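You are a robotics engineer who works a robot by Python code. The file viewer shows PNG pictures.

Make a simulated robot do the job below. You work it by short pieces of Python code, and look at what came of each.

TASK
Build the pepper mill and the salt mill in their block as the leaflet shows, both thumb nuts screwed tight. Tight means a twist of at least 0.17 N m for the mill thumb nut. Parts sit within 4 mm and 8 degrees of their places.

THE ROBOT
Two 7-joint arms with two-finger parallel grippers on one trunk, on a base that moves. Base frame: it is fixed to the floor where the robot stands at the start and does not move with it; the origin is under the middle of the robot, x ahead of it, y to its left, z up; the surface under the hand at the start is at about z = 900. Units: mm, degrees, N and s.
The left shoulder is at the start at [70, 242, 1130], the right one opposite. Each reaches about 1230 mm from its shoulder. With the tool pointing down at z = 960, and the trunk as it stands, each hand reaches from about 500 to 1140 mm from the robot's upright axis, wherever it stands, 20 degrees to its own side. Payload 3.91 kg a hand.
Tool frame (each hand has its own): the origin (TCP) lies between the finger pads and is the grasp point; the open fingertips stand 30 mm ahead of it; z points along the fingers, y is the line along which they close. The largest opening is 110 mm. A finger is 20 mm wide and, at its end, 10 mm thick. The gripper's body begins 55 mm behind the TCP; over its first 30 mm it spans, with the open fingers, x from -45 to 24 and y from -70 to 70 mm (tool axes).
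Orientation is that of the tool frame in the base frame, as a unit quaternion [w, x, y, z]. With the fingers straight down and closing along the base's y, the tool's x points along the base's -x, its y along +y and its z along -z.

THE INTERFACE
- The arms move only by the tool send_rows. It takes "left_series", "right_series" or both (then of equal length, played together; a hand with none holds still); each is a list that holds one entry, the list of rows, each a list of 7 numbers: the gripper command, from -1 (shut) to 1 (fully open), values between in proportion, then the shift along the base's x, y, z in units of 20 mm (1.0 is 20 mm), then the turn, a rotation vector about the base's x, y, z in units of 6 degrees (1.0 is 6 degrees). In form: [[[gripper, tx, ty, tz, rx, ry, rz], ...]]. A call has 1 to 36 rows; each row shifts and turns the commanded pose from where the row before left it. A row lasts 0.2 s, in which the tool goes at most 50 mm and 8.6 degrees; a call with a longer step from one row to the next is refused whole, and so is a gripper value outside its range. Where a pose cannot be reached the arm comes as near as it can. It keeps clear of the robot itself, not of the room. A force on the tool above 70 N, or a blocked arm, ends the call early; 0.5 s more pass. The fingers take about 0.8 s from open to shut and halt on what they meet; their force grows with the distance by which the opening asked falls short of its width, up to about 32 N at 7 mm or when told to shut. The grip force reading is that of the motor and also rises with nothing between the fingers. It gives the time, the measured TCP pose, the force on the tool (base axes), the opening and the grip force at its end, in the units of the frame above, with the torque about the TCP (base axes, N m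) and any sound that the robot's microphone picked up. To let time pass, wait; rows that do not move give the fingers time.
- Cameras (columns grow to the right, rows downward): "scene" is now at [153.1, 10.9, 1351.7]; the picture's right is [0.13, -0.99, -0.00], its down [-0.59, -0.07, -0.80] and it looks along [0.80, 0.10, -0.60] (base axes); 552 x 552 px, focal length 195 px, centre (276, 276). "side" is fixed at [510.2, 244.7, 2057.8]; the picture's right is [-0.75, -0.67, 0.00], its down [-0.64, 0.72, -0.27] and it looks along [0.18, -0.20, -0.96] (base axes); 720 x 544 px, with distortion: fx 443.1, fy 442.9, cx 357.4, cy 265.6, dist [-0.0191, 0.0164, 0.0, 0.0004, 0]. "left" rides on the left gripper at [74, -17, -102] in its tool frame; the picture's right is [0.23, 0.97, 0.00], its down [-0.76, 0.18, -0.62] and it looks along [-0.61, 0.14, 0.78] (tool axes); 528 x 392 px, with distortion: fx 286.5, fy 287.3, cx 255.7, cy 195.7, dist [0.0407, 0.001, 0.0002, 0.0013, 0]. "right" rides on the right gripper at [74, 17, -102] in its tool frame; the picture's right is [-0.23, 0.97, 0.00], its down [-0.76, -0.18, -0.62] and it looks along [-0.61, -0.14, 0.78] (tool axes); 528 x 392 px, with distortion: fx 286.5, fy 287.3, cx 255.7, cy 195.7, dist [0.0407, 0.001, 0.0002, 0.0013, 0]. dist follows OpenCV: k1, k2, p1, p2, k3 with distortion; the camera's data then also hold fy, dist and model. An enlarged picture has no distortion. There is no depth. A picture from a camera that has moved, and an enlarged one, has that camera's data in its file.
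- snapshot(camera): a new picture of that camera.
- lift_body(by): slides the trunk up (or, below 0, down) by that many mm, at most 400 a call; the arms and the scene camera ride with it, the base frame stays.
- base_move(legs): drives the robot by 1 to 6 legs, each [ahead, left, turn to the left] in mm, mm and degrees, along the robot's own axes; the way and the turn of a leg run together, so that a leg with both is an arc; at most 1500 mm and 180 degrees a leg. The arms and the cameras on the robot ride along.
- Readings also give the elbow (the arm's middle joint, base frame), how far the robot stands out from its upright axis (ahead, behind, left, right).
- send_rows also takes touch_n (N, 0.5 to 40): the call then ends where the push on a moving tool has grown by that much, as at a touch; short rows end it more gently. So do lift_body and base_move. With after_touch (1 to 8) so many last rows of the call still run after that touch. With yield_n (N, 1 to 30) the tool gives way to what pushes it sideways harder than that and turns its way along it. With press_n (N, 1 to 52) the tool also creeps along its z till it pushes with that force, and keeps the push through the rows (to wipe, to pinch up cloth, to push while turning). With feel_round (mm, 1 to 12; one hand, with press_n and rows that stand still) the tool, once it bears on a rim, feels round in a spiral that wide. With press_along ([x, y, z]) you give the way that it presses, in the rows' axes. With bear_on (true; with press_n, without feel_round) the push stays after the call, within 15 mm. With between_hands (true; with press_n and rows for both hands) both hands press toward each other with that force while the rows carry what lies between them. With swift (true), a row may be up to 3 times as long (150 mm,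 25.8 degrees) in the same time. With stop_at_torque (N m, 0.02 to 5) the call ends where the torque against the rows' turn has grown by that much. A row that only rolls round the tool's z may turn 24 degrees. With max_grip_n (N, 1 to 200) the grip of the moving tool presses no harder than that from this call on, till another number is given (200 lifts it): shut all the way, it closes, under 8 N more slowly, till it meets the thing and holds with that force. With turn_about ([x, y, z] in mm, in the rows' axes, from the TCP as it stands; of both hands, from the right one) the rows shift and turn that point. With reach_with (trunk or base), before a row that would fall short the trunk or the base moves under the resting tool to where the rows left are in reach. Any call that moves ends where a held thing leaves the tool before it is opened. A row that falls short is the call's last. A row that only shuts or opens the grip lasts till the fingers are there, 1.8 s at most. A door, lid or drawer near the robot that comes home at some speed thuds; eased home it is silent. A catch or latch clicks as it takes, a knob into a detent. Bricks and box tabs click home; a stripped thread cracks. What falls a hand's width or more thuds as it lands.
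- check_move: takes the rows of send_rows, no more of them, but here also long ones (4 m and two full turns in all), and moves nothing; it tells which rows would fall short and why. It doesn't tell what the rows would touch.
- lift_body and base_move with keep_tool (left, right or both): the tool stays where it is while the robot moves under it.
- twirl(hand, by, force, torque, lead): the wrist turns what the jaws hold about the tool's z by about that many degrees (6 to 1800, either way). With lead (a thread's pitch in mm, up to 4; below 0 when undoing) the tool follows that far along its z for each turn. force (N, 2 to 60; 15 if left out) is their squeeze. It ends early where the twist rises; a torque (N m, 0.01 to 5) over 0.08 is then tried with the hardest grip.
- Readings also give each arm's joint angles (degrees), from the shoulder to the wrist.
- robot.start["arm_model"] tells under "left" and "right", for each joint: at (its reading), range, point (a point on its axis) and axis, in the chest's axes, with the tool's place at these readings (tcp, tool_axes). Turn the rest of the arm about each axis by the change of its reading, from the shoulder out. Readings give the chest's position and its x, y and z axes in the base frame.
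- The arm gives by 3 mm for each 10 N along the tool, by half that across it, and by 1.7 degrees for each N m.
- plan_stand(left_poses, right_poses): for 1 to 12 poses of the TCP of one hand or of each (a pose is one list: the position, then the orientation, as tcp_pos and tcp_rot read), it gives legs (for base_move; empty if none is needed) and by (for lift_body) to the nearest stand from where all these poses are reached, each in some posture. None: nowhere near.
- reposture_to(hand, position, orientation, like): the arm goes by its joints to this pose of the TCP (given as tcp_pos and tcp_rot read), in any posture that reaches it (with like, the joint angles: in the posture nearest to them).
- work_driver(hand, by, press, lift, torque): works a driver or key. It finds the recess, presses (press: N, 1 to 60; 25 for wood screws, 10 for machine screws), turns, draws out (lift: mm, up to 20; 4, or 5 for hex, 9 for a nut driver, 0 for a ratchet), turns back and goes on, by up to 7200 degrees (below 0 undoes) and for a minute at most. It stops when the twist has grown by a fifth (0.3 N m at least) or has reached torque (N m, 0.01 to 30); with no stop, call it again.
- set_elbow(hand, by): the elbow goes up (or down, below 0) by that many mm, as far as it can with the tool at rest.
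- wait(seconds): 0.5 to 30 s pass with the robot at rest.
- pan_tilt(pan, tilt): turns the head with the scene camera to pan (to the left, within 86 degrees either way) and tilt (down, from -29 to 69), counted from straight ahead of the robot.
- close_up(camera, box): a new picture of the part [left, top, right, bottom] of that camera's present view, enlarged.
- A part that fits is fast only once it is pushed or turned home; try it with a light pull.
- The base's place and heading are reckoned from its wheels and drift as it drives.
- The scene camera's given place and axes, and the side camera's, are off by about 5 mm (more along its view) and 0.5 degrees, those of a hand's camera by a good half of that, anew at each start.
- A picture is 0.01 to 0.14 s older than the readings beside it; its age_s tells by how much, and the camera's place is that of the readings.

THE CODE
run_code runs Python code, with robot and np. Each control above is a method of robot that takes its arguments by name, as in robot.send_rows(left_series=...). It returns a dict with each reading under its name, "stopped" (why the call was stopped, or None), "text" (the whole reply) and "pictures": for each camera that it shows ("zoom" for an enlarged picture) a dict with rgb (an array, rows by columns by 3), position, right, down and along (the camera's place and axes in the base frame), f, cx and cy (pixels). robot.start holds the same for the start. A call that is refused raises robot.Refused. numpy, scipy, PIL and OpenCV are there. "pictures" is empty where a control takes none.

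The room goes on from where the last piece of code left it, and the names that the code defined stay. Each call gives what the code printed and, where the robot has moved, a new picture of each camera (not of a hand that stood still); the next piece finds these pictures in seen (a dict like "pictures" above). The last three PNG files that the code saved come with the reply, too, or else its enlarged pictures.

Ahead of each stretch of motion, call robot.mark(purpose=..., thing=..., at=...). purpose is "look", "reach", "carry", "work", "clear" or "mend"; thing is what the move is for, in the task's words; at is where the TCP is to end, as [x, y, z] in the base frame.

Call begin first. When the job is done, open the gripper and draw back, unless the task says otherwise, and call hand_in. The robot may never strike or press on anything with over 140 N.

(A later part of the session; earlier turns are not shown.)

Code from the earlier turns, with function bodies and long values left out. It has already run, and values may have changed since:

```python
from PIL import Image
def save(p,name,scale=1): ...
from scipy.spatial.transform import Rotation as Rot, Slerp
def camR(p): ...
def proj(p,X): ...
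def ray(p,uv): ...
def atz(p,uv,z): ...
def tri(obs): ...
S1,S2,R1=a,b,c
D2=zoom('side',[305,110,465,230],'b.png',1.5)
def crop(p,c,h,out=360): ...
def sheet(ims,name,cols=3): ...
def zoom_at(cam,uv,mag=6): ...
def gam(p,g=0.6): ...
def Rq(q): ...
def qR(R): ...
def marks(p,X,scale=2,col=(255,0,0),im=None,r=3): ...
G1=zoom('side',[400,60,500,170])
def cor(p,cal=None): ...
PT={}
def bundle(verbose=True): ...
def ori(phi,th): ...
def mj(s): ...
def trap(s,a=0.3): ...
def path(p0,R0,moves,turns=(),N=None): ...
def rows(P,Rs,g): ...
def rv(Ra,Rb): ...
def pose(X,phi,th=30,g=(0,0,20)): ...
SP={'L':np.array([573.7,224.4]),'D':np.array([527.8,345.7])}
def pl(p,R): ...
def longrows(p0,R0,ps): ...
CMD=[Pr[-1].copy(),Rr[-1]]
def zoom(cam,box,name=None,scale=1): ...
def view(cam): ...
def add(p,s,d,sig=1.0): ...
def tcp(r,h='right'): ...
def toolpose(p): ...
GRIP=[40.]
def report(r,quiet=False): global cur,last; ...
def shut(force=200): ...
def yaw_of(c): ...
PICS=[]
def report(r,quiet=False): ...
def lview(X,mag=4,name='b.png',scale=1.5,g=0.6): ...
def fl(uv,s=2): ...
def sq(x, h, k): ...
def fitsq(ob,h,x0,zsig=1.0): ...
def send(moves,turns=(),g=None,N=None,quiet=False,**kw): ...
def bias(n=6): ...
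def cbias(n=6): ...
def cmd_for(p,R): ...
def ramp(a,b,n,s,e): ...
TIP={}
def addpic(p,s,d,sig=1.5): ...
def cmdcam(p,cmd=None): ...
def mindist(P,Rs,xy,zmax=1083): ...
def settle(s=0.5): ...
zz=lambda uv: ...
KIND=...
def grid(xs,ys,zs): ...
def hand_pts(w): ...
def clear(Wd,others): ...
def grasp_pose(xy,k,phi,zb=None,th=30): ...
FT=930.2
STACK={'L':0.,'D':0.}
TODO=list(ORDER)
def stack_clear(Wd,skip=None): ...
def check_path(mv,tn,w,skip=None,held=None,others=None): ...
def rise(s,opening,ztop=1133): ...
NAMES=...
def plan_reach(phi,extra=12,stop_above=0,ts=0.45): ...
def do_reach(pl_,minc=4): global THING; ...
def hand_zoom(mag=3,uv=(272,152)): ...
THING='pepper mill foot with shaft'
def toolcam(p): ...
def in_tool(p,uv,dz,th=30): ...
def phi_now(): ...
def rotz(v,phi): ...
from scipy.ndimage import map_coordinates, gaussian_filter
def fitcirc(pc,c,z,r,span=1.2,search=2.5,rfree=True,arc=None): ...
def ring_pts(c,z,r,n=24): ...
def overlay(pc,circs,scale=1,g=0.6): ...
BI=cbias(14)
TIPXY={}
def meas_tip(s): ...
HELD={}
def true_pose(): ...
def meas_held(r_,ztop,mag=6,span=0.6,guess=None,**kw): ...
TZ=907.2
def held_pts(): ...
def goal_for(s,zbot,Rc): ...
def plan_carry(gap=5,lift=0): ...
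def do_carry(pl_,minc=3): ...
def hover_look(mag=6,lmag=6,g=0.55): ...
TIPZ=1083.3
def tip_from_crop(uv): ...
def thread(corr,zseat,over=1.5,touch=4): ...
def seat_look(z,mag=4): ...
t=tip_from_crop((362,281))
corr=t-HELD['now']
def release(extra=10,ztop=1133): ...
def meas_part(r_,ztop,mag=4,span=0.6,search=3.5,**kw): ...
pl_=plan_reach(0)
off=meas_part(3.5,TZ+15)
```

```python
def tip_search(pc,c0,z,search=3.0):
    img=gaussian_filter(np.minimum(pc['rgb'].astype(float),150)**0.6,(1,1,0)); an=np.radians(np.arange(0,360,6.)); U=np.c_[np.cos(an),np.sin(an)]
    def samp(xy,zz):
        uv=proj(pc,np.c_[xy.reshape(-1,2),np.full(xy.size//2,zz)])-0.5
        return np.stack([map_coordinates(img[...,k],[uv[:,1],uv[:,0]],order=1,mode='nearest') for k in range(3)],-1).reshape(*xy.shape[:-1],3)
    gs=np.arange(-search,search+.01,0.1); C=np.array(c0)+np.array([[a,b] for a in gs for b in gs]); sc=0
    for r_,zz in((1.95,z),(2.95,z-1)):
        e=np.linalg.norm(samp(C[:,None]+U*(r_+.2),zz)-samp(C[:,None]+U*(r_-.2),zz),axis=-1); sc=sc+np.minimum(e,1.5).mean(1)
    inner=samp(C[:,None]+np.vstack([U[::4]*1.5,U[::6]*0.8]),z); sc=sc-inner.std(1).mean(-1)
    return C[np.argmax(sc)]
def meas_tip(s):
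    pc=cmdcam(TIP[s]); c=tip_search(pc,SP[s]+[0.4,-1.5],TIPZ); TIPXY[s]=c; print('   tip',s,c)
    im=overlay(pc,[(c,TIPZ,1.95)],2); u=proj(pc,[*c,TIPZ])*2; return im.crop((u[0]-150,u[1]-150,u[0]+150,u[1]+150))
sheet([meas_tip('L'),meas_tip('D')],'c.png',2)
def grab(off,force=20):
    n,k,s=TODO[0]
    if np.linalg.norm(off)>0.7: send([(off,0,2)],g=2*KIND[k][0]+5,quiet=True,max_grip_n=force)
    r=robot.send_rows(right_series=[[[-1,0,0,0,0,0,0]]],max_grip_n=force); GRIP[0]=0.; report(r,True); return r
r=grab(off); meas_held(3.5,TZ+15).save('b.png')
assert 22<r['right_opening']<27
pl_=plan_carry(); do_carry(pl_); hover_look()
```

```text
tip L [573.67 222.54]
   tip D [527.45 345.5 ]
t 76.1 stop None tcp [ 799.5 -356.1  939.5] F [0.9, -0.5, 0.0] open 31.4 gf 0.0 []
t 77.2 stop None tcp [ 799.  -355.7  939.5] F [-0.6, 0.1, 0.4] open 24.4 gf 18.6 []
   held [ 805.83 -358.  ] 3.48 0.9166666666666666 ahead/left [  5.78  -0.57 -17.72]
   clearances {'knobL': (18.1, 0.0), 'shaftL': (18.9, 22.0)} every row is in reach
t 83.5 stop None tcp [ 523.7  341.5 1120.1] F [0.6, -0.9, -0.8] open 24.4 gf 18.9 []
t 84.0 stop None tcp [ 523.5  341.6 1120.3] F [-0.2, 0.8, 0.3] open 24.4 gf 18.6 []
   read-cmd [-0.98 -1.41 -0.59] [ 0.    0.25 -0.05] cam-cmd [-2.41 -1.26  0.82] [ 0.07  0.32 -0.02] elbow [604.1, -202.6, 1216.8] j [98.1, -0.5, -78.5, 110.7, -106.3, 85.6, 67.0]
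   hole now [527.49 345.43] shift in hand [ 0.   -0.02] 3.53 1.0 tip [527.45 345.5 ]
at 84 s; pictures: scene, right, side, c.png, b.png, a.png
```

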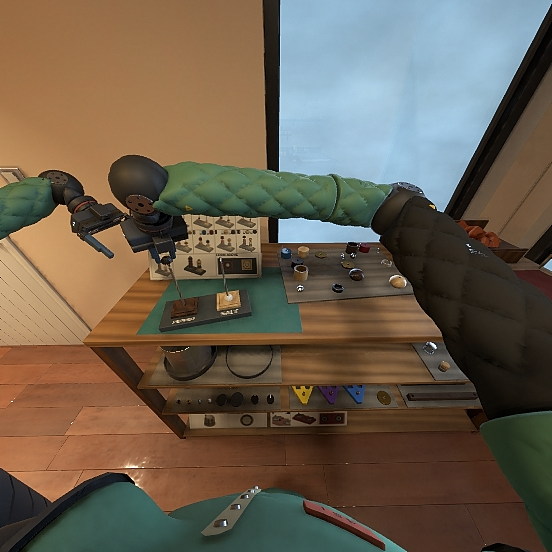

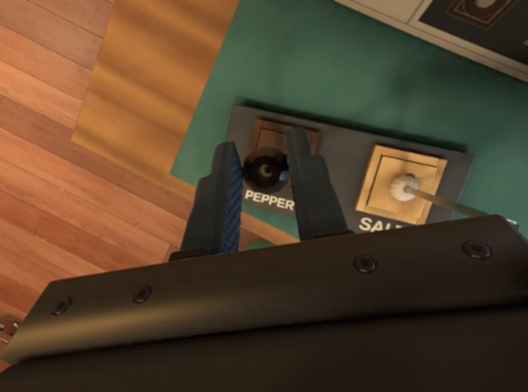

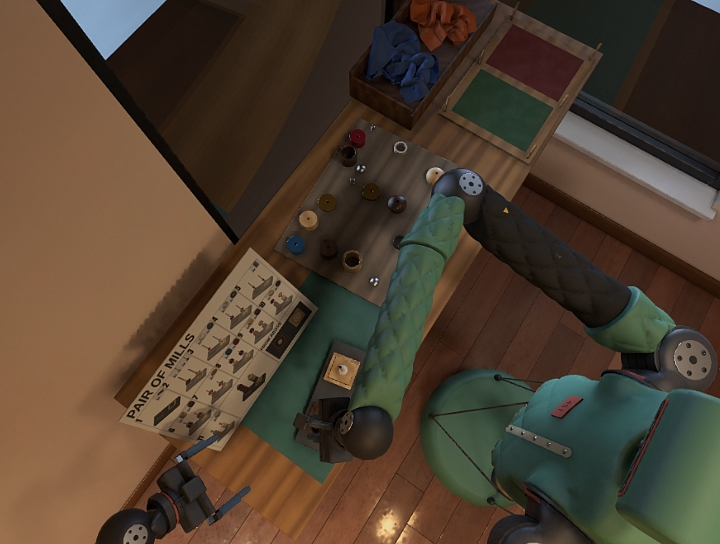

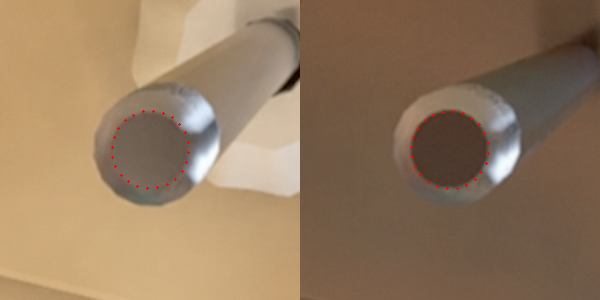

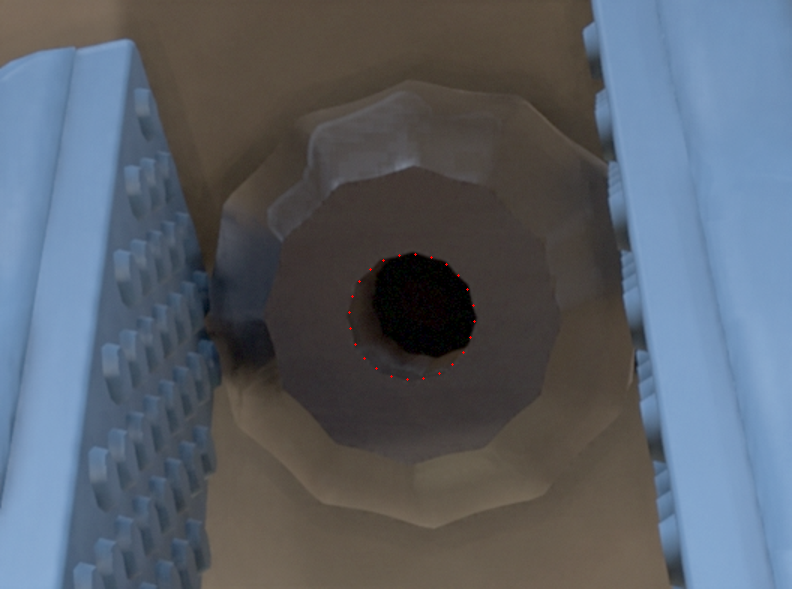

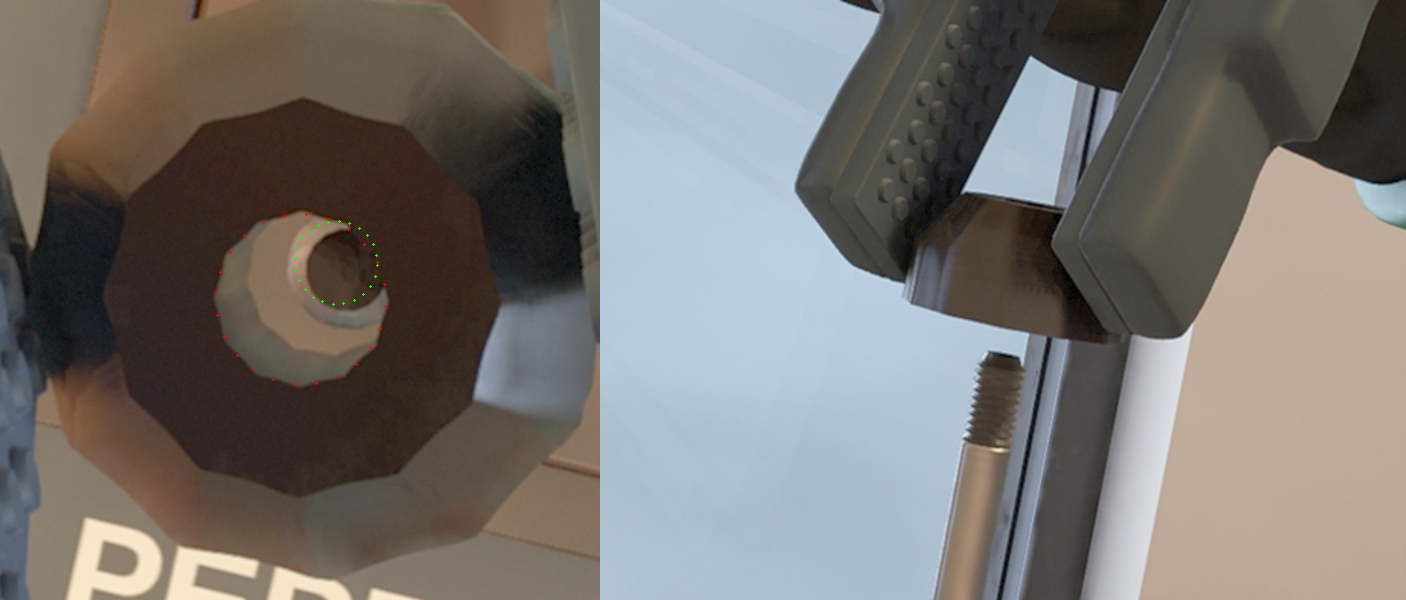

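```python
def went_ok(zseat,tol=2.5):
    P,R=true_pose(); bot=P+R.apply(HELD['top']-HELD['axis']*HELD['h']); print('   underside over seat',round(bot[2]-zseat,1)); return bot[2]-zseat<tol
FT=TZ+23.7
corr=tip_from_crop((348,270))-HELD['now']; print(corr)
thread(corr,FT,over=0.5); assert went_ok(FT)
release()
PT['ringL'][:2]+=[0.5,-1.5]
pl_=plan_reach(0); do_reach(pl_); off=meas_part(15,TZ+14,mag=3,span=1.5)
```

```text
[ 0.   -0.59]
t 92.7 stop stopped in row 32 (right hand): the force on the tool changed by as much as was asked; the commanded pose now lies on the row's line, as far along as the tool got tcp [523.2 342.8 964.2] F [0.3, 0.2, 0.0] open 24.4 gf 18.6 ["stopped in row 32 (right hand): the force on the tool changed by as much as was asked; the commanded pose now lies on the row's line, as far along as the tool got"]
   went 157.0 of 157.4
   underside over seat 0.4
t 96.0 stop None tcp [ 523.   343.1 1135.2] F [-0.6, -0.1, 0.1] open 36.6 gf 0.0 []
t 96.6 stop None tcp [ 522.9  343.1 1134.9] F [-0.2, -0.5, -0.2] open 36.6 gf 0.1 []
   read-cmd [-1.58  0.68  1.9 ] [ 0.    0.25 -0.05] cam-cmd [-2.49  0.97  0.84] [-0.03  0.4   0.08] elbow [600.7, -203.6, 1222.1] j [98.8, -0.6, -77.3, 110.1, -105.2, 86.4, 66.5]
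   tip D [527.85 343.9 ]
   clearances {'shaftD': (19.2, 2.5), 'shaftL': (19.0, 7.0)} every row is in reach
t 102.9 stop None tcp [ 866.2 -358.3  942.3] F [-0.4, 0.4, 0.2] open 52.6 gf 0.0 []
t 103.4 stop None tcp [ 866.3 -358.7  941.9] F [-0.2, 0.2, 0.6] open 52.6 gf 0.0 []
   read-cmd [-2.13 -1.38  2.28] [ 0.09  0.11 -0.15] cam-cmd [-2.41 -1.17  0.6 ] [ 0.15  0.18 -0.06] elbow [381.0, -681.6, 1092.1] j [81.6, 58.4, -81.2, 103.5, -116.0, 71.1, 48.0]
   part [ 876.52 -355.79] vs map [1.17 1.5 ] 15.08 0.2638888888888889 off ahead/left [0.53 2.82]
at 103 s; pictures: scene, right, side, a.png, b.png
```

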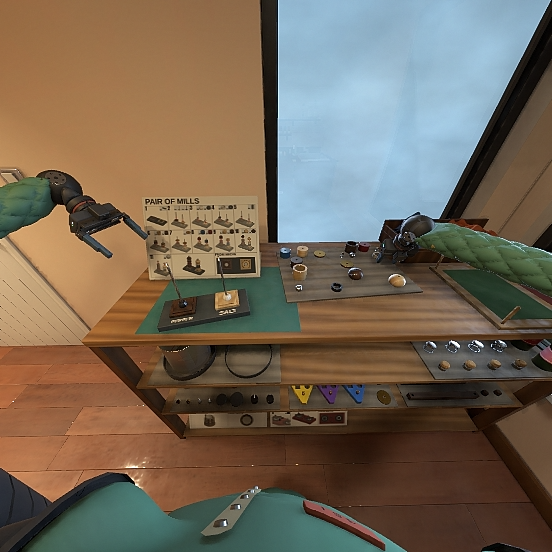

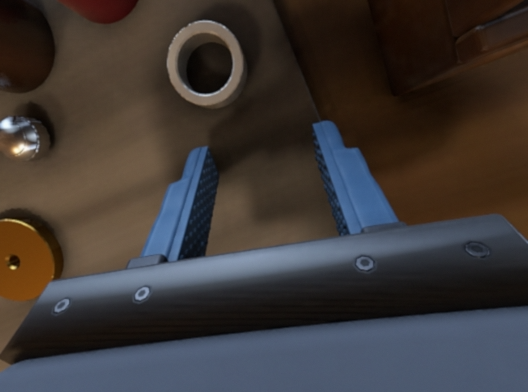

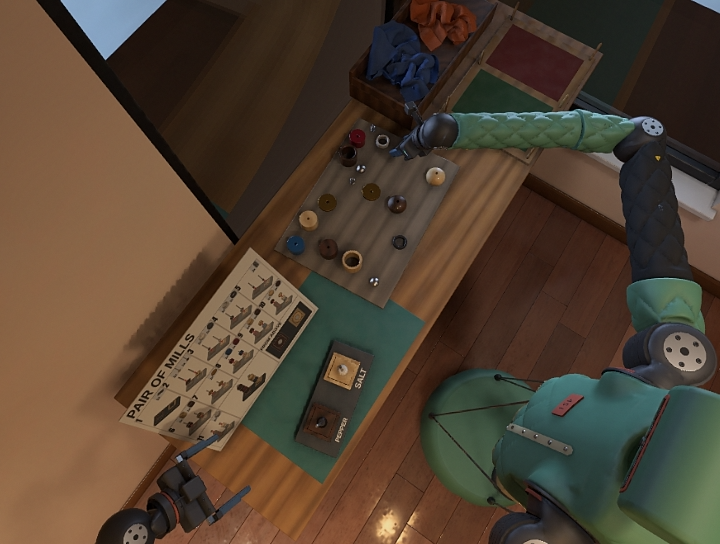

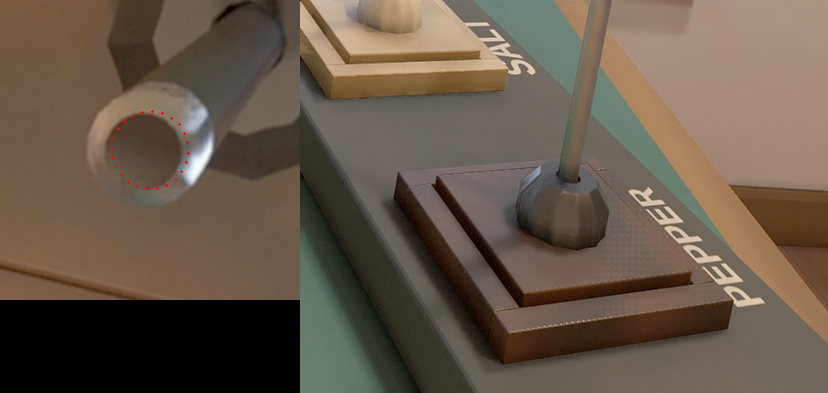

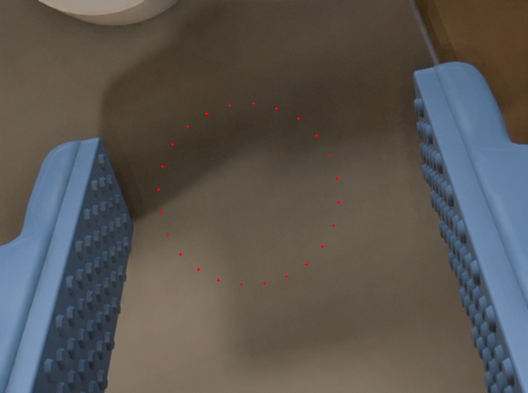

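```python
A1=zoom('right',[120,0,296,131]); save(gam(A1,0.6),'a.png',1.5)
v=view('side'); Z=zoom_at('side',proj(cor(v),[925,-310,920]),6); marks(cor(gam(Z,0.6)),[PT[k] for k in NAMES],1.3,r=4).save('b.png')
v=view('scene'); Z2=zoom_at('scene',proj(cor(v),[900,-280,920]),6); marks(cor(gam(Z2,0.6)),[PT[k] for k in NAMES],1.5,r=4).save('c.png')
pc=cmdcam(A1); c0=atz(cmdcam(cur),(202,61),TZ+14); print(c0); print(fitcirc(pc,c0,TZ+14,18.5,span=1.5),fitcirc(pc,c0,TZ+14,14.5,span=1.5))
print(last['text'])
```

```text
[ 930.22 -339.46  921.2 ]
(array([ 928.6 , -340.42]), np.float64(18.708698784960127), 0.9444444444444444) (array([ 928.54, -340.46]), np.float64(13.65558489299664), 1.0)
clock: 103.4
left_tcp_pos: [612.0, 534.5, 1100.9]
left_tcp_rot: [0.248, 0.71, 0.587, -0.299]
left_wrist_force: [0.7, 0.7, -0.1]
left_mean force: [0.1, -0.4, 0.12]
left_torque: [0.03, -0.01, -0.03]
left_opening: 110.0
left_gripper_force: 0.1
left_joint angles: [81.3, 85.1, -68.9, 102.6, 137.4, -93.6, -77.0]
left_elbow: [151.8, 781.1, 1133.0]
right_tcp_pos: [866.3, -358.7, 941.9]
right_tcp_rot: [0.0, 0.966, -0.001, 0.26]
right_wrist_force: [-0.2, 0.2, 0.6]
right_mean force: [0.25, -0.03, -0.22]
right_torque: [-0.02, 0.0, 0.0]
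right_opening: 52.6
right_gripper_force: 0.0
right_joint angles: [81.6, 58.4, -81.2, 103.5, -116.0, 71.1, 48.0]
right_elbow: [381.0, -681.6, 1092.1]
trunk travel left (down, up): [-575.0, 365.0]
robot x, y, heading: [0.0, 2.8, 0.1]
stands out: [897.0, 270.0, 856.0, 770.0]
chest position: [9.2, 1.4, 1130.5]
chest axes: [[1.0, 0.0, -0.0077], [0.0, 1.0, -0.0014], [0.0077, 0.0014, 1.0]]
head pan, tilt: [7.2, 36.1]
at 103 s; pictures: a.png, b.png, c.png
```

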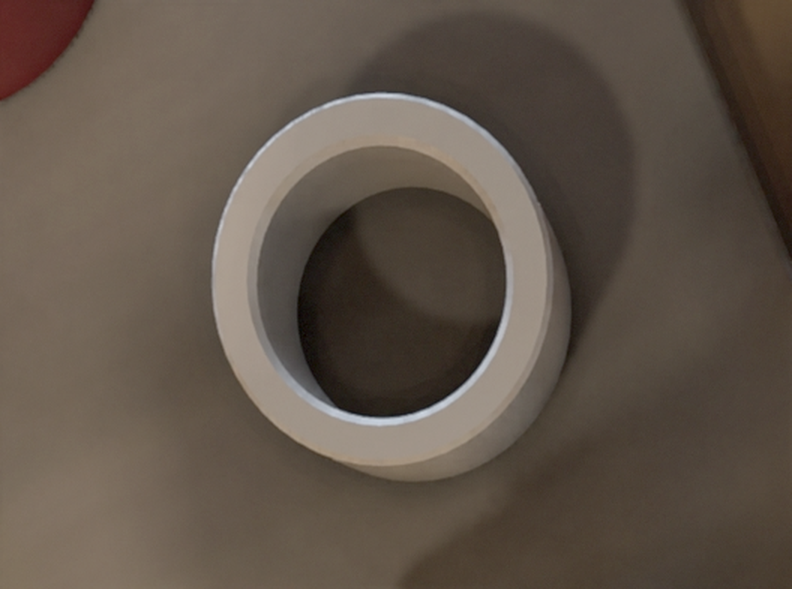

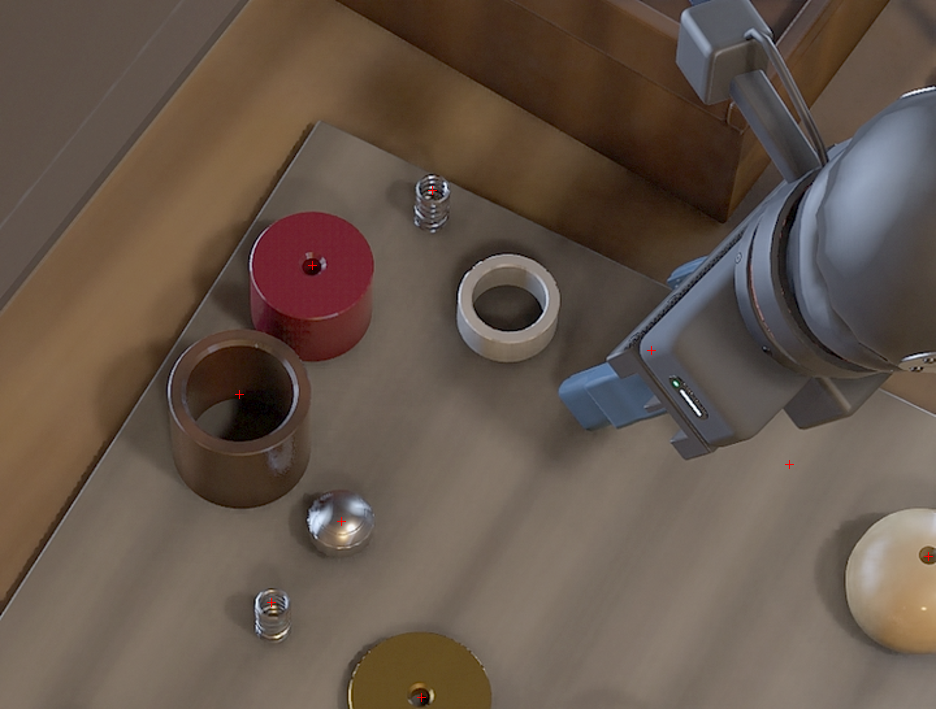

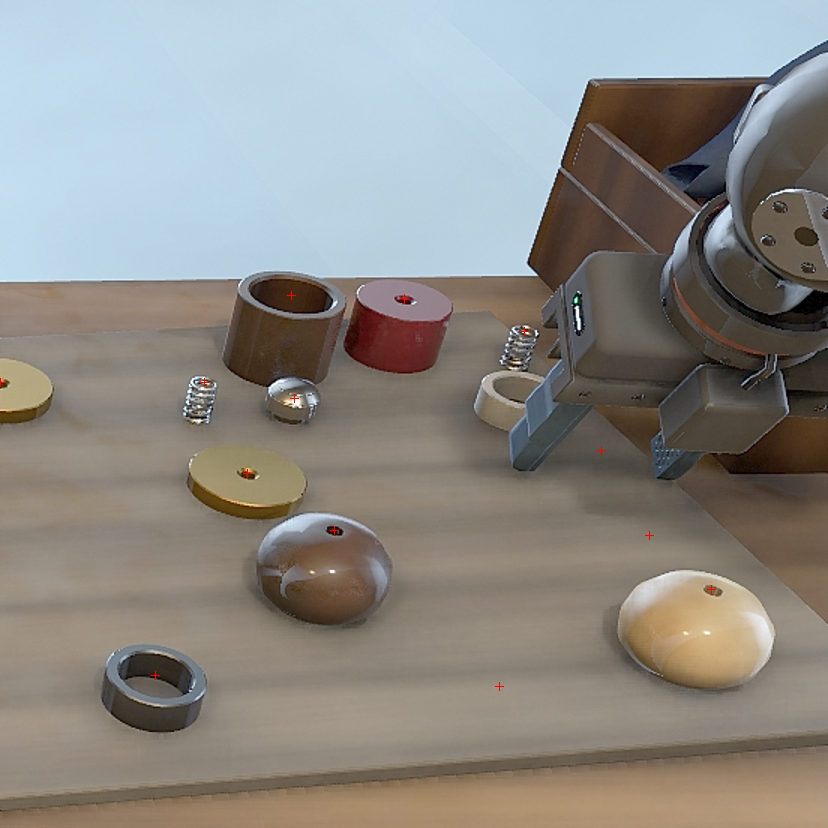

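```python
import os,glob
print(os.getcwd(),len(glob.glob('*.png')),[f for f in glob.glob('**/*091*',recursive=True)])
def wcrop(p,X,hmm=24,out=400,g=0.7):
    q=cor(p); u=proj(q,X); h=hmm*q['f']/np.dot(np.array(X)-q['position'],q['along']); return crop(gam(p,g),u,h,out)
Xo=PT['ringL']; Xn=np.array([928,-339,921.])
ims=[wcrop(S2,Xo),wcrop(D2,Xo),wcrop(G1,Xo),wcrop(Z2,Xn),wcrop(Z,Xn),wcrop(S1,PT['ringD'])]
sheet(ims,'a.png')
f=glob.glob('**/091_zoom.png',recursive=True)
if f: Image.open(f[0]).crop((380,270,528,393)).resize((740,615),Image.BICUBIC).save('b.png')
```

```text
/workdir/runs/start0 3 ['pics/091_zoom.png', 'pics/091_zoom.json']
at 103 s; pictures: a.png, b.png
```

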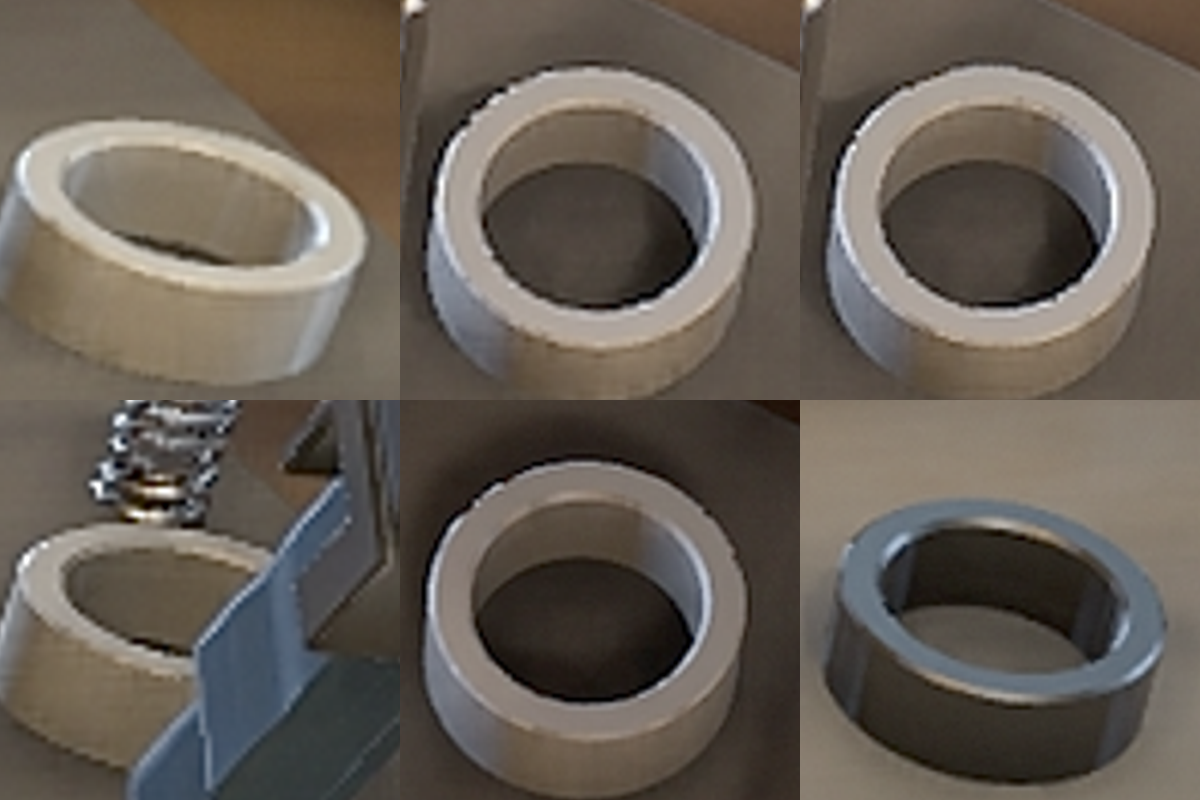

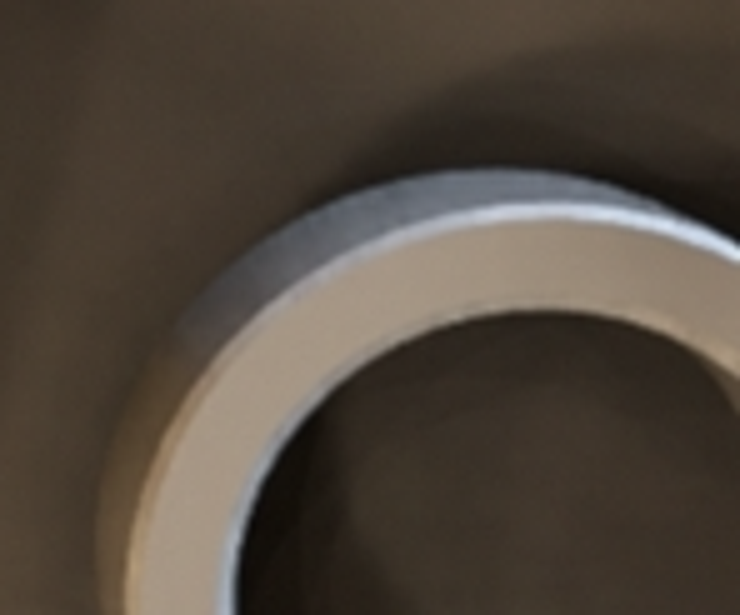

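```python
for p in (Z,Z2): print(p['cam'],fitcirc(cor(p),(928.6,-340),TZ+14,13.7,span=1.0,search=5))
for i,p in enumerate(PICS):
    u=proj(cor(p),PT['ringL'])
    if 10<u[0]<518 and 10<u[1]<230 and p['position'][1]<-200: print(i,p['position'],u,fitcirc(cor(p),PT['ringL'],TZ+14,13.7,span=1.5,search=6))
print(PT['ringL'])
P,Rs=path([0,0,0],CMD[1],pl_['mv'],pl_['tn']); print((P-P[-1])[-14:])
print(sorted(os.listdir('pics'))[-12:])
```

```text
side (array([ 928.98, -337.6 ]), np.float64(13.873707424840262), 0.8333333333333334)
scene (array([ 926.37, -336.51]), np.float64(13.379350339585176), 0.3472222222222222)
3 [ 876.7 -298.2 1127.8] [352.75 210.36] (array([ 880.73, -356.74]), np.float64(13.418967990374941), 0.2361111111111111)
4 [ 877.1 -298.1 1127.6] [352.44 210.4 ] (array([ 875.5 , -356.95]), np.float64(13.518170123493597), 0.4861111111111111)
21 [ 812.4 -372.2 1066.1] [239.82  21.98] (array([ 874.64, -357.27]), np.float64(13.641463485724703), 0.5555555555555556)
22 [ 812.4 -372.4 1066.1] [239.47  22.09] (array([ 874.95, -357.73]), np.float64(13.625746789160889), 0.5416666666666666)
23 [ 813.7 -373.3 1064.9] [237.95  23.8 ] (array([ 875.24, -357.77]), np.float64(13.55166463781979), 0.6388888888888888)
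24 [ 810.5 -373.5 1065.5] [236.61  19.29] (array([ 872.94, -357.4 ]), np.float64(13.560088451319302), 0.6388888888888888)
30 [ 878.5 -375.4 1065.8] [261.19 164.82] (array([ 868.79, -356.96]), np.float64(13.324155579552285), 0.25)
31 [ 878.7 -375.7 1065.4] [260.6  165.35] (array([ 868.69, -355.39]), np.float64(13.193783034280097), 0.3472222222222222)
[ 875.36 -357.29  920.58]
[[-69.67 141.73 133.94]
 [-51.18 104.13 121.43]
 [-35.54  72.31 108.92]
 [-22.75  46.28  96.41]
 [-12.8   26.03  84.24]
 [ -5.69  11.57  74.51]
 [ -1.42   2.89  65.25]
 [  0.     0.    54.16]
 [  0.     0.    42.07]
 [  0.     0.    31.  ]
 [  0.     0.    19.93]
 [  0.     0.     9.23]
 [  0.     0.     2.31]
 [  0.     0.     0.  ]]
['201_side.json', '201_side.png', '202_zoom.json', '202_zoom.png', '203_side.json', '203_side.png', '204_zoom.json', '204_zoom.png', '205_scene.json', '205_scene.png', '206_zoom.json', '206_zoom.png']
at 103 s; pictures: none, as the robot has not moved
```

```python
KIND['ring']=(18.8,14,9,33.5)
PT['ringL']=np.array([928.7,-338.5,921])
P,R=true_pose(); d=np.r_[np.array([928.6,-340.4])-(P[:2]+rotz([9,0,0],phi_now())[:2]),0]; print(d)
mv=[([0,0,20],0,4),(d,1,7)]
print(check_path(mv,[],52))
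robot.mark(purpose='mend',thing=THING,at=(CMD[0]+d+[0,0,20]).tolist())
send(mv); settle()
off=meas_part(13.65,TZ+14,mag=3,span=0.7)
```

```text
[52.6  18.21  0.  ]
   clearances {'red': (19.4, 8.0)} every row is in reach
(19.4, 'every row is in reach')
t 105.3 stop None tcp [ 921.1 -339.6  959.8] F [-1.2, 0.4, -0.8] open 52.6 gf 0.1 []
   read-cmd [ 0.07 -0.49  0.18] [ 0.09  0.11 -0.15] cam-cmd [-1.38 -0.62  0.71] [0.18 0.15 0.01] elbow [422.5, -650.6, 1093.3] j [82.9, 52.8, -80.1, 95.9, -114.9, 72.3, 45.2]
t 105.8 stop None tcp [ 920.9 -339.4  959.7] F [-0.1, 0.4, -0.3] open 52.6 gf 0.0 []
   read-cmd [-0.13 -0.29  0.08] [ 0.09  0.11 -0.15] cam-cmd [-1.6  -0.47  0.6 ] [0.17 0.11 0.02] elbow [422.5, -650.6, 1093.3] j [82.9, 52.8, -80.1, 96.0, -114.9, 72.3, 45.2]
   part [ 929.   -340.16] vs map [ 0.3  -1.66] 13.71 0.9305555555555556 off ahead/left [0.4  0.24]
at 106 s; pictures: scene, right, side, b.png
```

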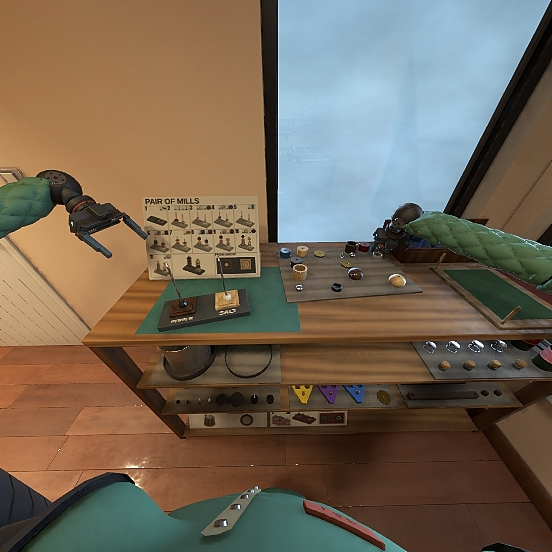

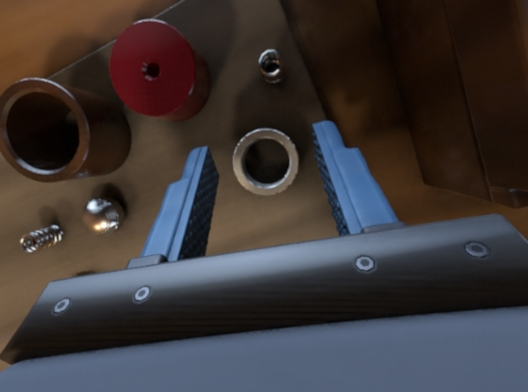

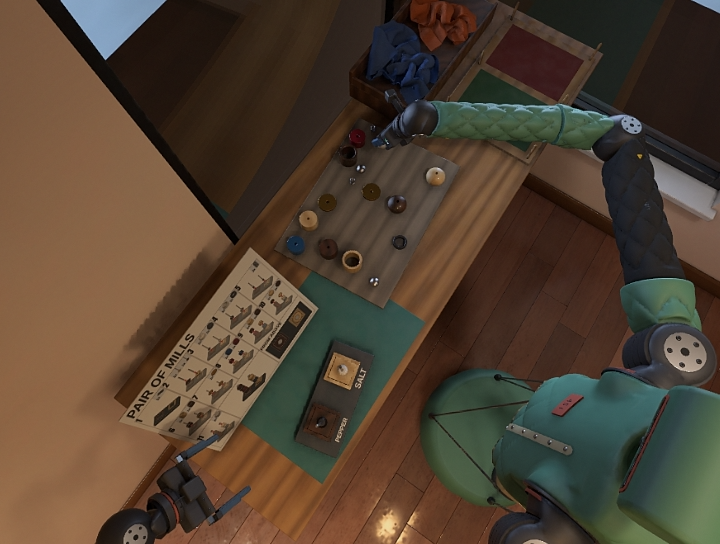

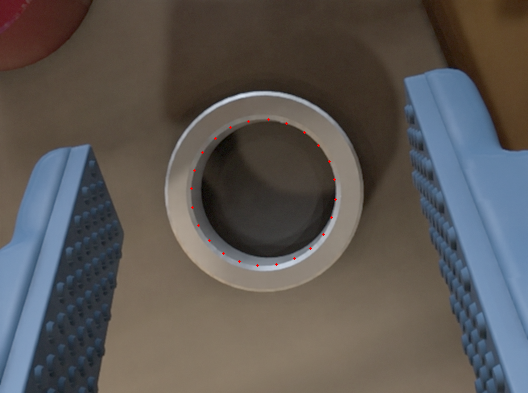

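```python
def down_grab(off,force=20):
    n,k,s=TODO[0]; dz=TZ+KIND[k][3]-true_pose()[0][2]; nn=int(np.ceil(-dz/4.5))+2
    robot.mark(purpose='reach',thing=THING,at=(CMD[0]+off+[0,0,dz]).tolist())
    r=send([(off,0,2),([0,0,dz],0,nn)],quiet=True,touch_n=3,max_grip_n=force); assert not r['stopped']
    r=robot.send_rows(right_series=[[[-1,0,0,0,0,0,0]]],max_grip_n=force); GRIP[0]=0.; report(r,True); return r
r=down_grab(off); meas_held(18.7,TZ+13.5,mag=3.5).save('b.png')
assert 34<r['right_opening']<39
pl_=plan_carry(); do_carry(pl_)
def hover_look(mag=6,lmag=6,g=0.55):
    n,k,s=TODO[0]; P,R=true_pose(); top=P+R.apply(HELD['top'])
    p=zoom_at('right',proj(cmdcam(cur),top),mag); p['cmd']=(CMD[0].copy(),CMD[1]); pc=cmdcam(p); HELD['hov']=p
    c,rr_,ql=fitcirc(pc,top,top[2],HELD['r'],span=0.4,search=1.5); print('   hole now',c,'shift in hand',c-top[:2],round(rr_,2),ql,'tip',TIPXY[s])
    HELD['now']=c; HELD['ztop']=top[2]
    t=tip_search(pc,TIPXY[s],TIPZ,2.2); HELD['tip']=t; print('   tip seen',t,'corr',t-c)
    im=overlay(pc,[(c,top[2],rr_),(t,TIPZ,1.95)],2,g); u=proj(pc,top)*2
    a=im.crop((u[0]-300,u[1]-300,u[0]+300,u[1]+300))
    K=lview([*TIPXY[s],TIPZ+8],lmag,None); HELD['K']=K
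    b=Image.fromarray(gam(K,0.6)['rgb'][::-1,::-1]).resize((806,600),Image.BICUBIC).crop((103,0,703,600))
    S=Image.new('RGB',(1200,600)); S.paste(a,(0,0)); S.paste(b,(600,0)); S.save('a.png')
hover_look(3.5)
```

```text
t 107.6 stop None tcp [ 920.9 -338.4  940.3] F [-0.8, 0.9, 0.3] open 52.6 gf 0.1 []
t 108.8 stop None tcp [ 920.4 -339.8  939.9] F [0.2, -0.3, -0.2] open 36.9 gf 18.8 []
   held [ 929.32 -340.79] 18.85 0.8888888888888888 ahead/left [  9.32  -0.62 -20.  ]
   clearances {'red': (21.2, 0.0)} every row is in reach
t 114.7 stop None tcp [ 567.7  217.9 1120.5] F [-0.4, 0.2, 0.3] open 36.9 gf 18.5 []
t 115.2 stop None tcp [ 566.5  217.1 1122. ] F [-0.2, -0.5, -0.1] open 36.9 gf 18.8 []
   read-cmd [-1.66 -0.49  0.33] [-0.04  0.52  0.09] cam-cmd [-0.61 -0.51  0.89] [-0.18  0.33  0.16] elbow [599.0, -337.1, 1200.5] j [96.4, 13.8, -76.7, 118.9, -103.9, 84.9, 60.9]
   hole now [573.65 222.53] shift in hand [-0.05  0.03] 18.8 1.0 tip [573.67 222.54]
   tip seen [572.47 223.14] corr [-1.18  0.62]
at 115 s; pictures: scene, right, side, b.png, a.png
```

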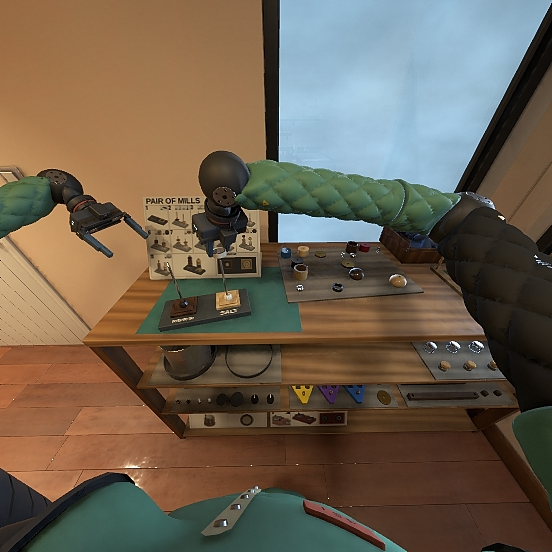

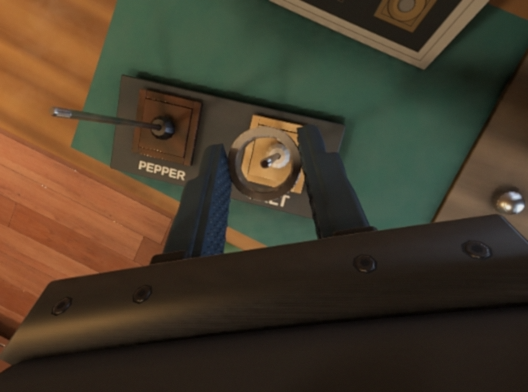

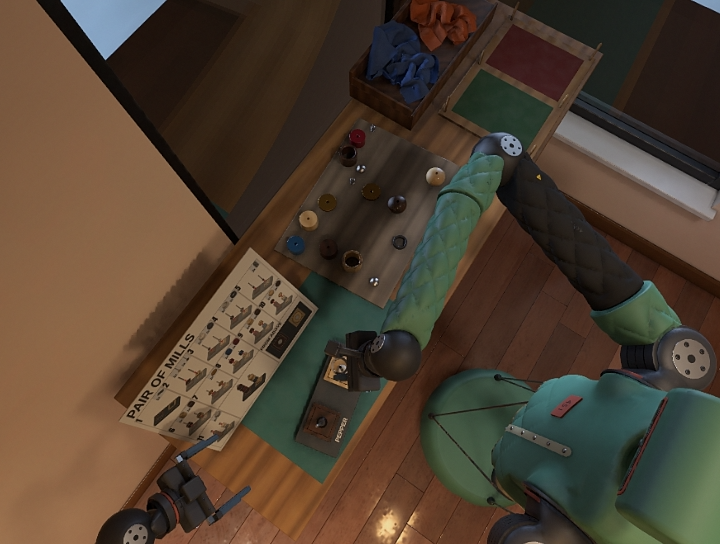

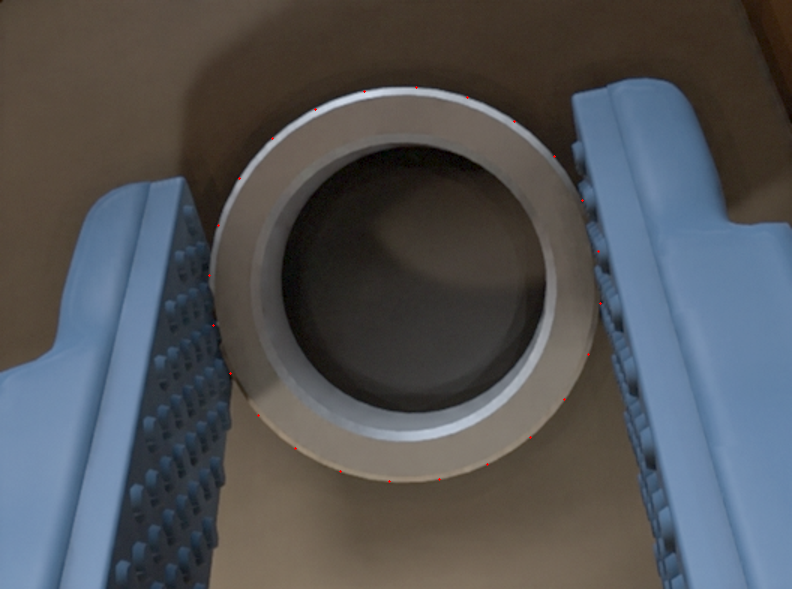

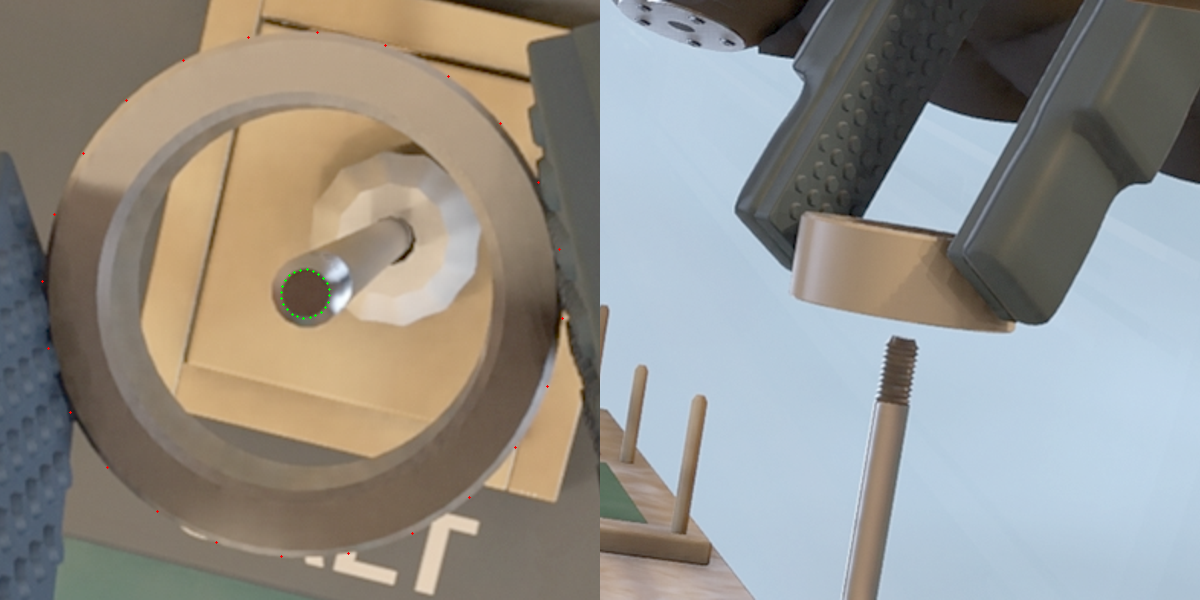

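```python
def plan_reach(phi,extra=12,above=None,ts=0.45):
    n,k,s=TODO[0]; w=2*KIND[k][0]+extra
    if above is None: above=KIND[k][1]+31.5+10-KIND[k][3]
    pg,Rg=grasp_pose(PT[n][:2]+[0.3,-1.3],k,phi); pg=pg-BI[0]+[0,0,above]; Rg=Rot.from_rotvec(-np.radians(BI[1]))*Rg; d=pg-CMD[0]
    N=int(np.ceil(np.linalg.norm(d[:2])/36))+4
    low=max(1012-pg[2],15)
    mv=[(d*[1,1,0],0,N),([0,0,d[2]+low],int(N*ts),N-int(N*ts)+1),([0,0,-low],N-1,6)]
    tn=[(rv(CMD[1],Rg),2,N-3)]
    c,txt=check_path(mv+[([0,0,-above],N+5,3)],tn,w,others=TODO[1:]); return dict(mv=mv,tn=tn,w=w,pg=pg,c=c,txt=txt,N=N+5)
def do_reach(pl_,minc=4):
    global THING
    assert pl_['c']>=minc and 'every row' in pl_['txt']
    THING=NAMES[TODO[0][0]]
    robot.mark(purpose='reach',thing=THING,at=pl_['pg'].tolist())
    g=[GRIP[0]]*3+[pl_['w']]*(pl_['N']-3)
    send(pl_['mv'],pl_['tn'],g=g,quiet=True); settle()
thread(HELD['tip']-HELD['now'],FT,over=0.5); assert went_ok(FT)
release()
pl_=plan_reach(45,extra=16); do_reach(pl_); off=meas_part(13.65,TZ+14,mag=3,span=0.7)
```

```text
t 123.5 stop None tcp [566.7 218.  964.6] F [0.5, 0.0, 1.5] open 36.9 gf 18.3 []
   went 157.9 of 157.4
   underside over seat -0.5
t 127.0 stop None tcp [ 566.7  216.6 1133.3] F [0.5, -0.2, -0.3] open 47.8 gf 0.0 []
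t 127.5 stop None tcp [ 566.7  216.7 1132.9] F [-0.3, -0.3, 1.4] open 47.8 gf 0.0 []
   read-cmd [-0.28 -1.5  -0.1 ] [-0.09  0.35  0.09] cam-cmd [-1.46 -1.22 -0.32] [-0.09  0.38  0.16] elbow [598.4, -331.5, 1206.4] j [97.1, 13.7, -76.0, 118.7, -102.9, 85.3, 60.7]
   tip L [572.87 224.24]
   clearances {'shaftL': (22.0, 2.5)} every row is in reach
t 131.9 stop None tcp [ 682.7 -140.8  963.3] F [0.0, -0.3, 0.0] open 53.4 gf 0.1 []
t 132.4 stop None tcp [ 682.8 -140.7  963.1] F [-0.3, 0.2, -0.5] open 53.4 gf 0.0 []
   read-cmd [-1.3  -0.69  0.53] [-0.03  0.08  0.02] cam-cmd [ 0.15 -2.24  0.55] [-0.09  0.04  0.02] elbow [405.3, -666.2, 1076.7] j [79.4, 55.0, -77.5, 126.1, -106.3, 69.1, 26.8]
   part [ 687.24 -133.95] vs map [-1.5  -0.31] 13.72 0.875 off ahead/left [-0.57  1.97]
at 132 s; pictures: scene, right, side, a.png, b.png
```

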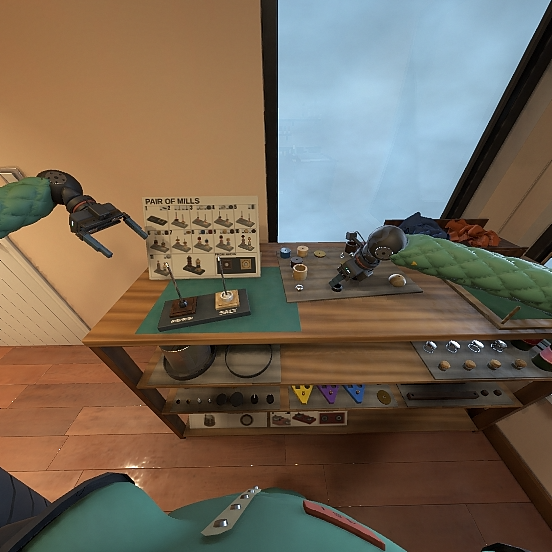

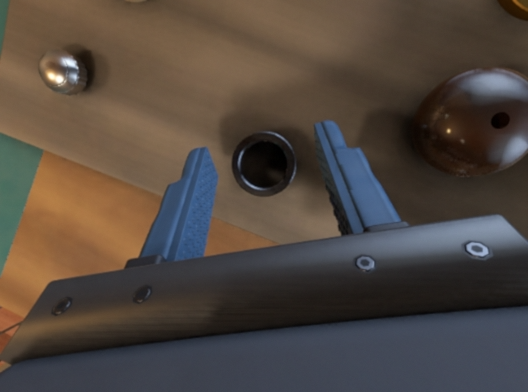

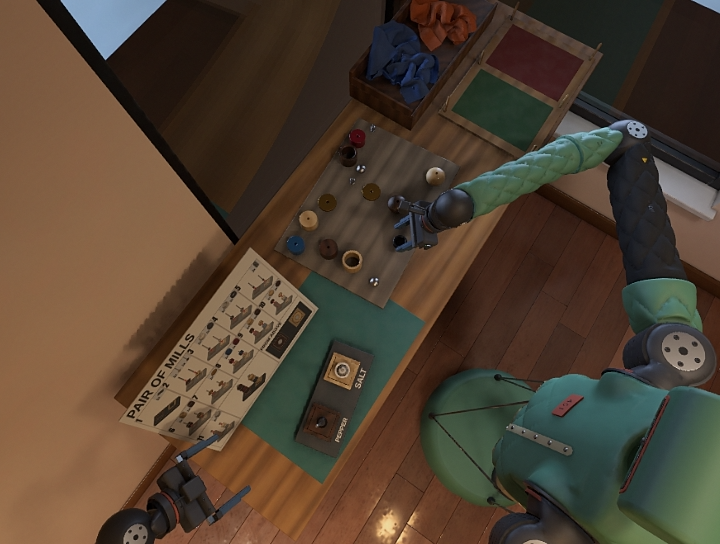

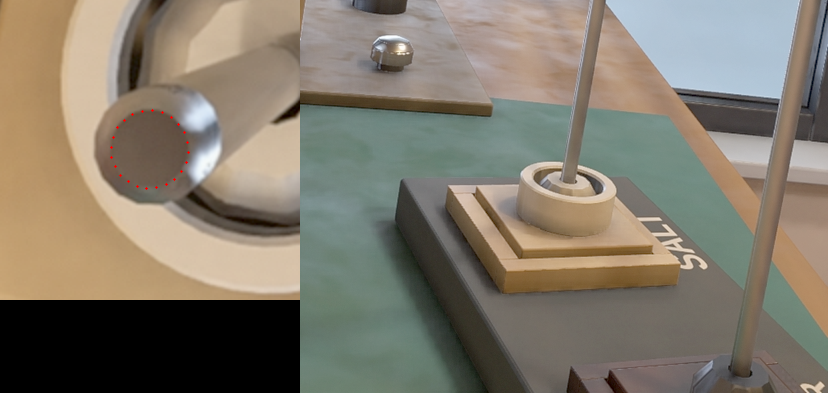

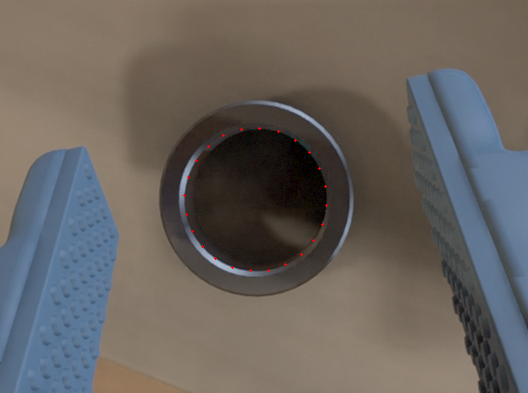

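```python
def cen(off): return off+rotz([0,0.55,0],phi_now())
r=down_grab(cen(off)); meas_held(18.7,TZ+13.5,mag=3.5)
assert 34<r['right_opening']<39
pl_=plan_carry(); do_carry(pl_); hover_look(3.5)
```

```text
t 134.0 stop None tcp [ 680.9 -139.1  940.4] F [-0.3, 0.1, -0.2] open 53.4 gf 0.1 []
t 135.4 stop None tcp [ 680.6 -138.9  940. ] F [0.5, 0.5, -0.4] open 37.0 gf 18.4 []
   held [ 686.94 -133.61] 18.59 0.6944444444444444 ahead/left [  9.03  -0.1  -20.  ]
   clearances {'shaftL': (18.9, 16.5)} every row is in reach
t 140.5 stop None tcp [ 523.1  338.6 1121.4] F [0.2, 0.0, -1.0] open 37.0 gf 18.3 []
t 141.0 stop None tcp [ 523.1  338.4 1121.5] F [0.1, 0.0, -0.1] open 37.0 gf 17.4 []
   read-cmd [ 0.28 -0.48 -0.17] [ 0.16  0.28 -0.01] cam-cmd [ 0.32 -1.11 -0.42] [0.07 0.37 0.16] elbow [604.5, -206.7, 1222.6] j [99.4, 0.2, -78.9, 111.2, -105.4, 84.7, 67.2]
   hole now [527.94 343.95] shift in hand [0.09 0.05] 18.62 0.8888888888888888 tip [527.85 343.9 ]
   tip seen [525.85 345.9 ] corr [-2.09  1.95]
at 141 s; pictures: scene, right, side, a.png
```

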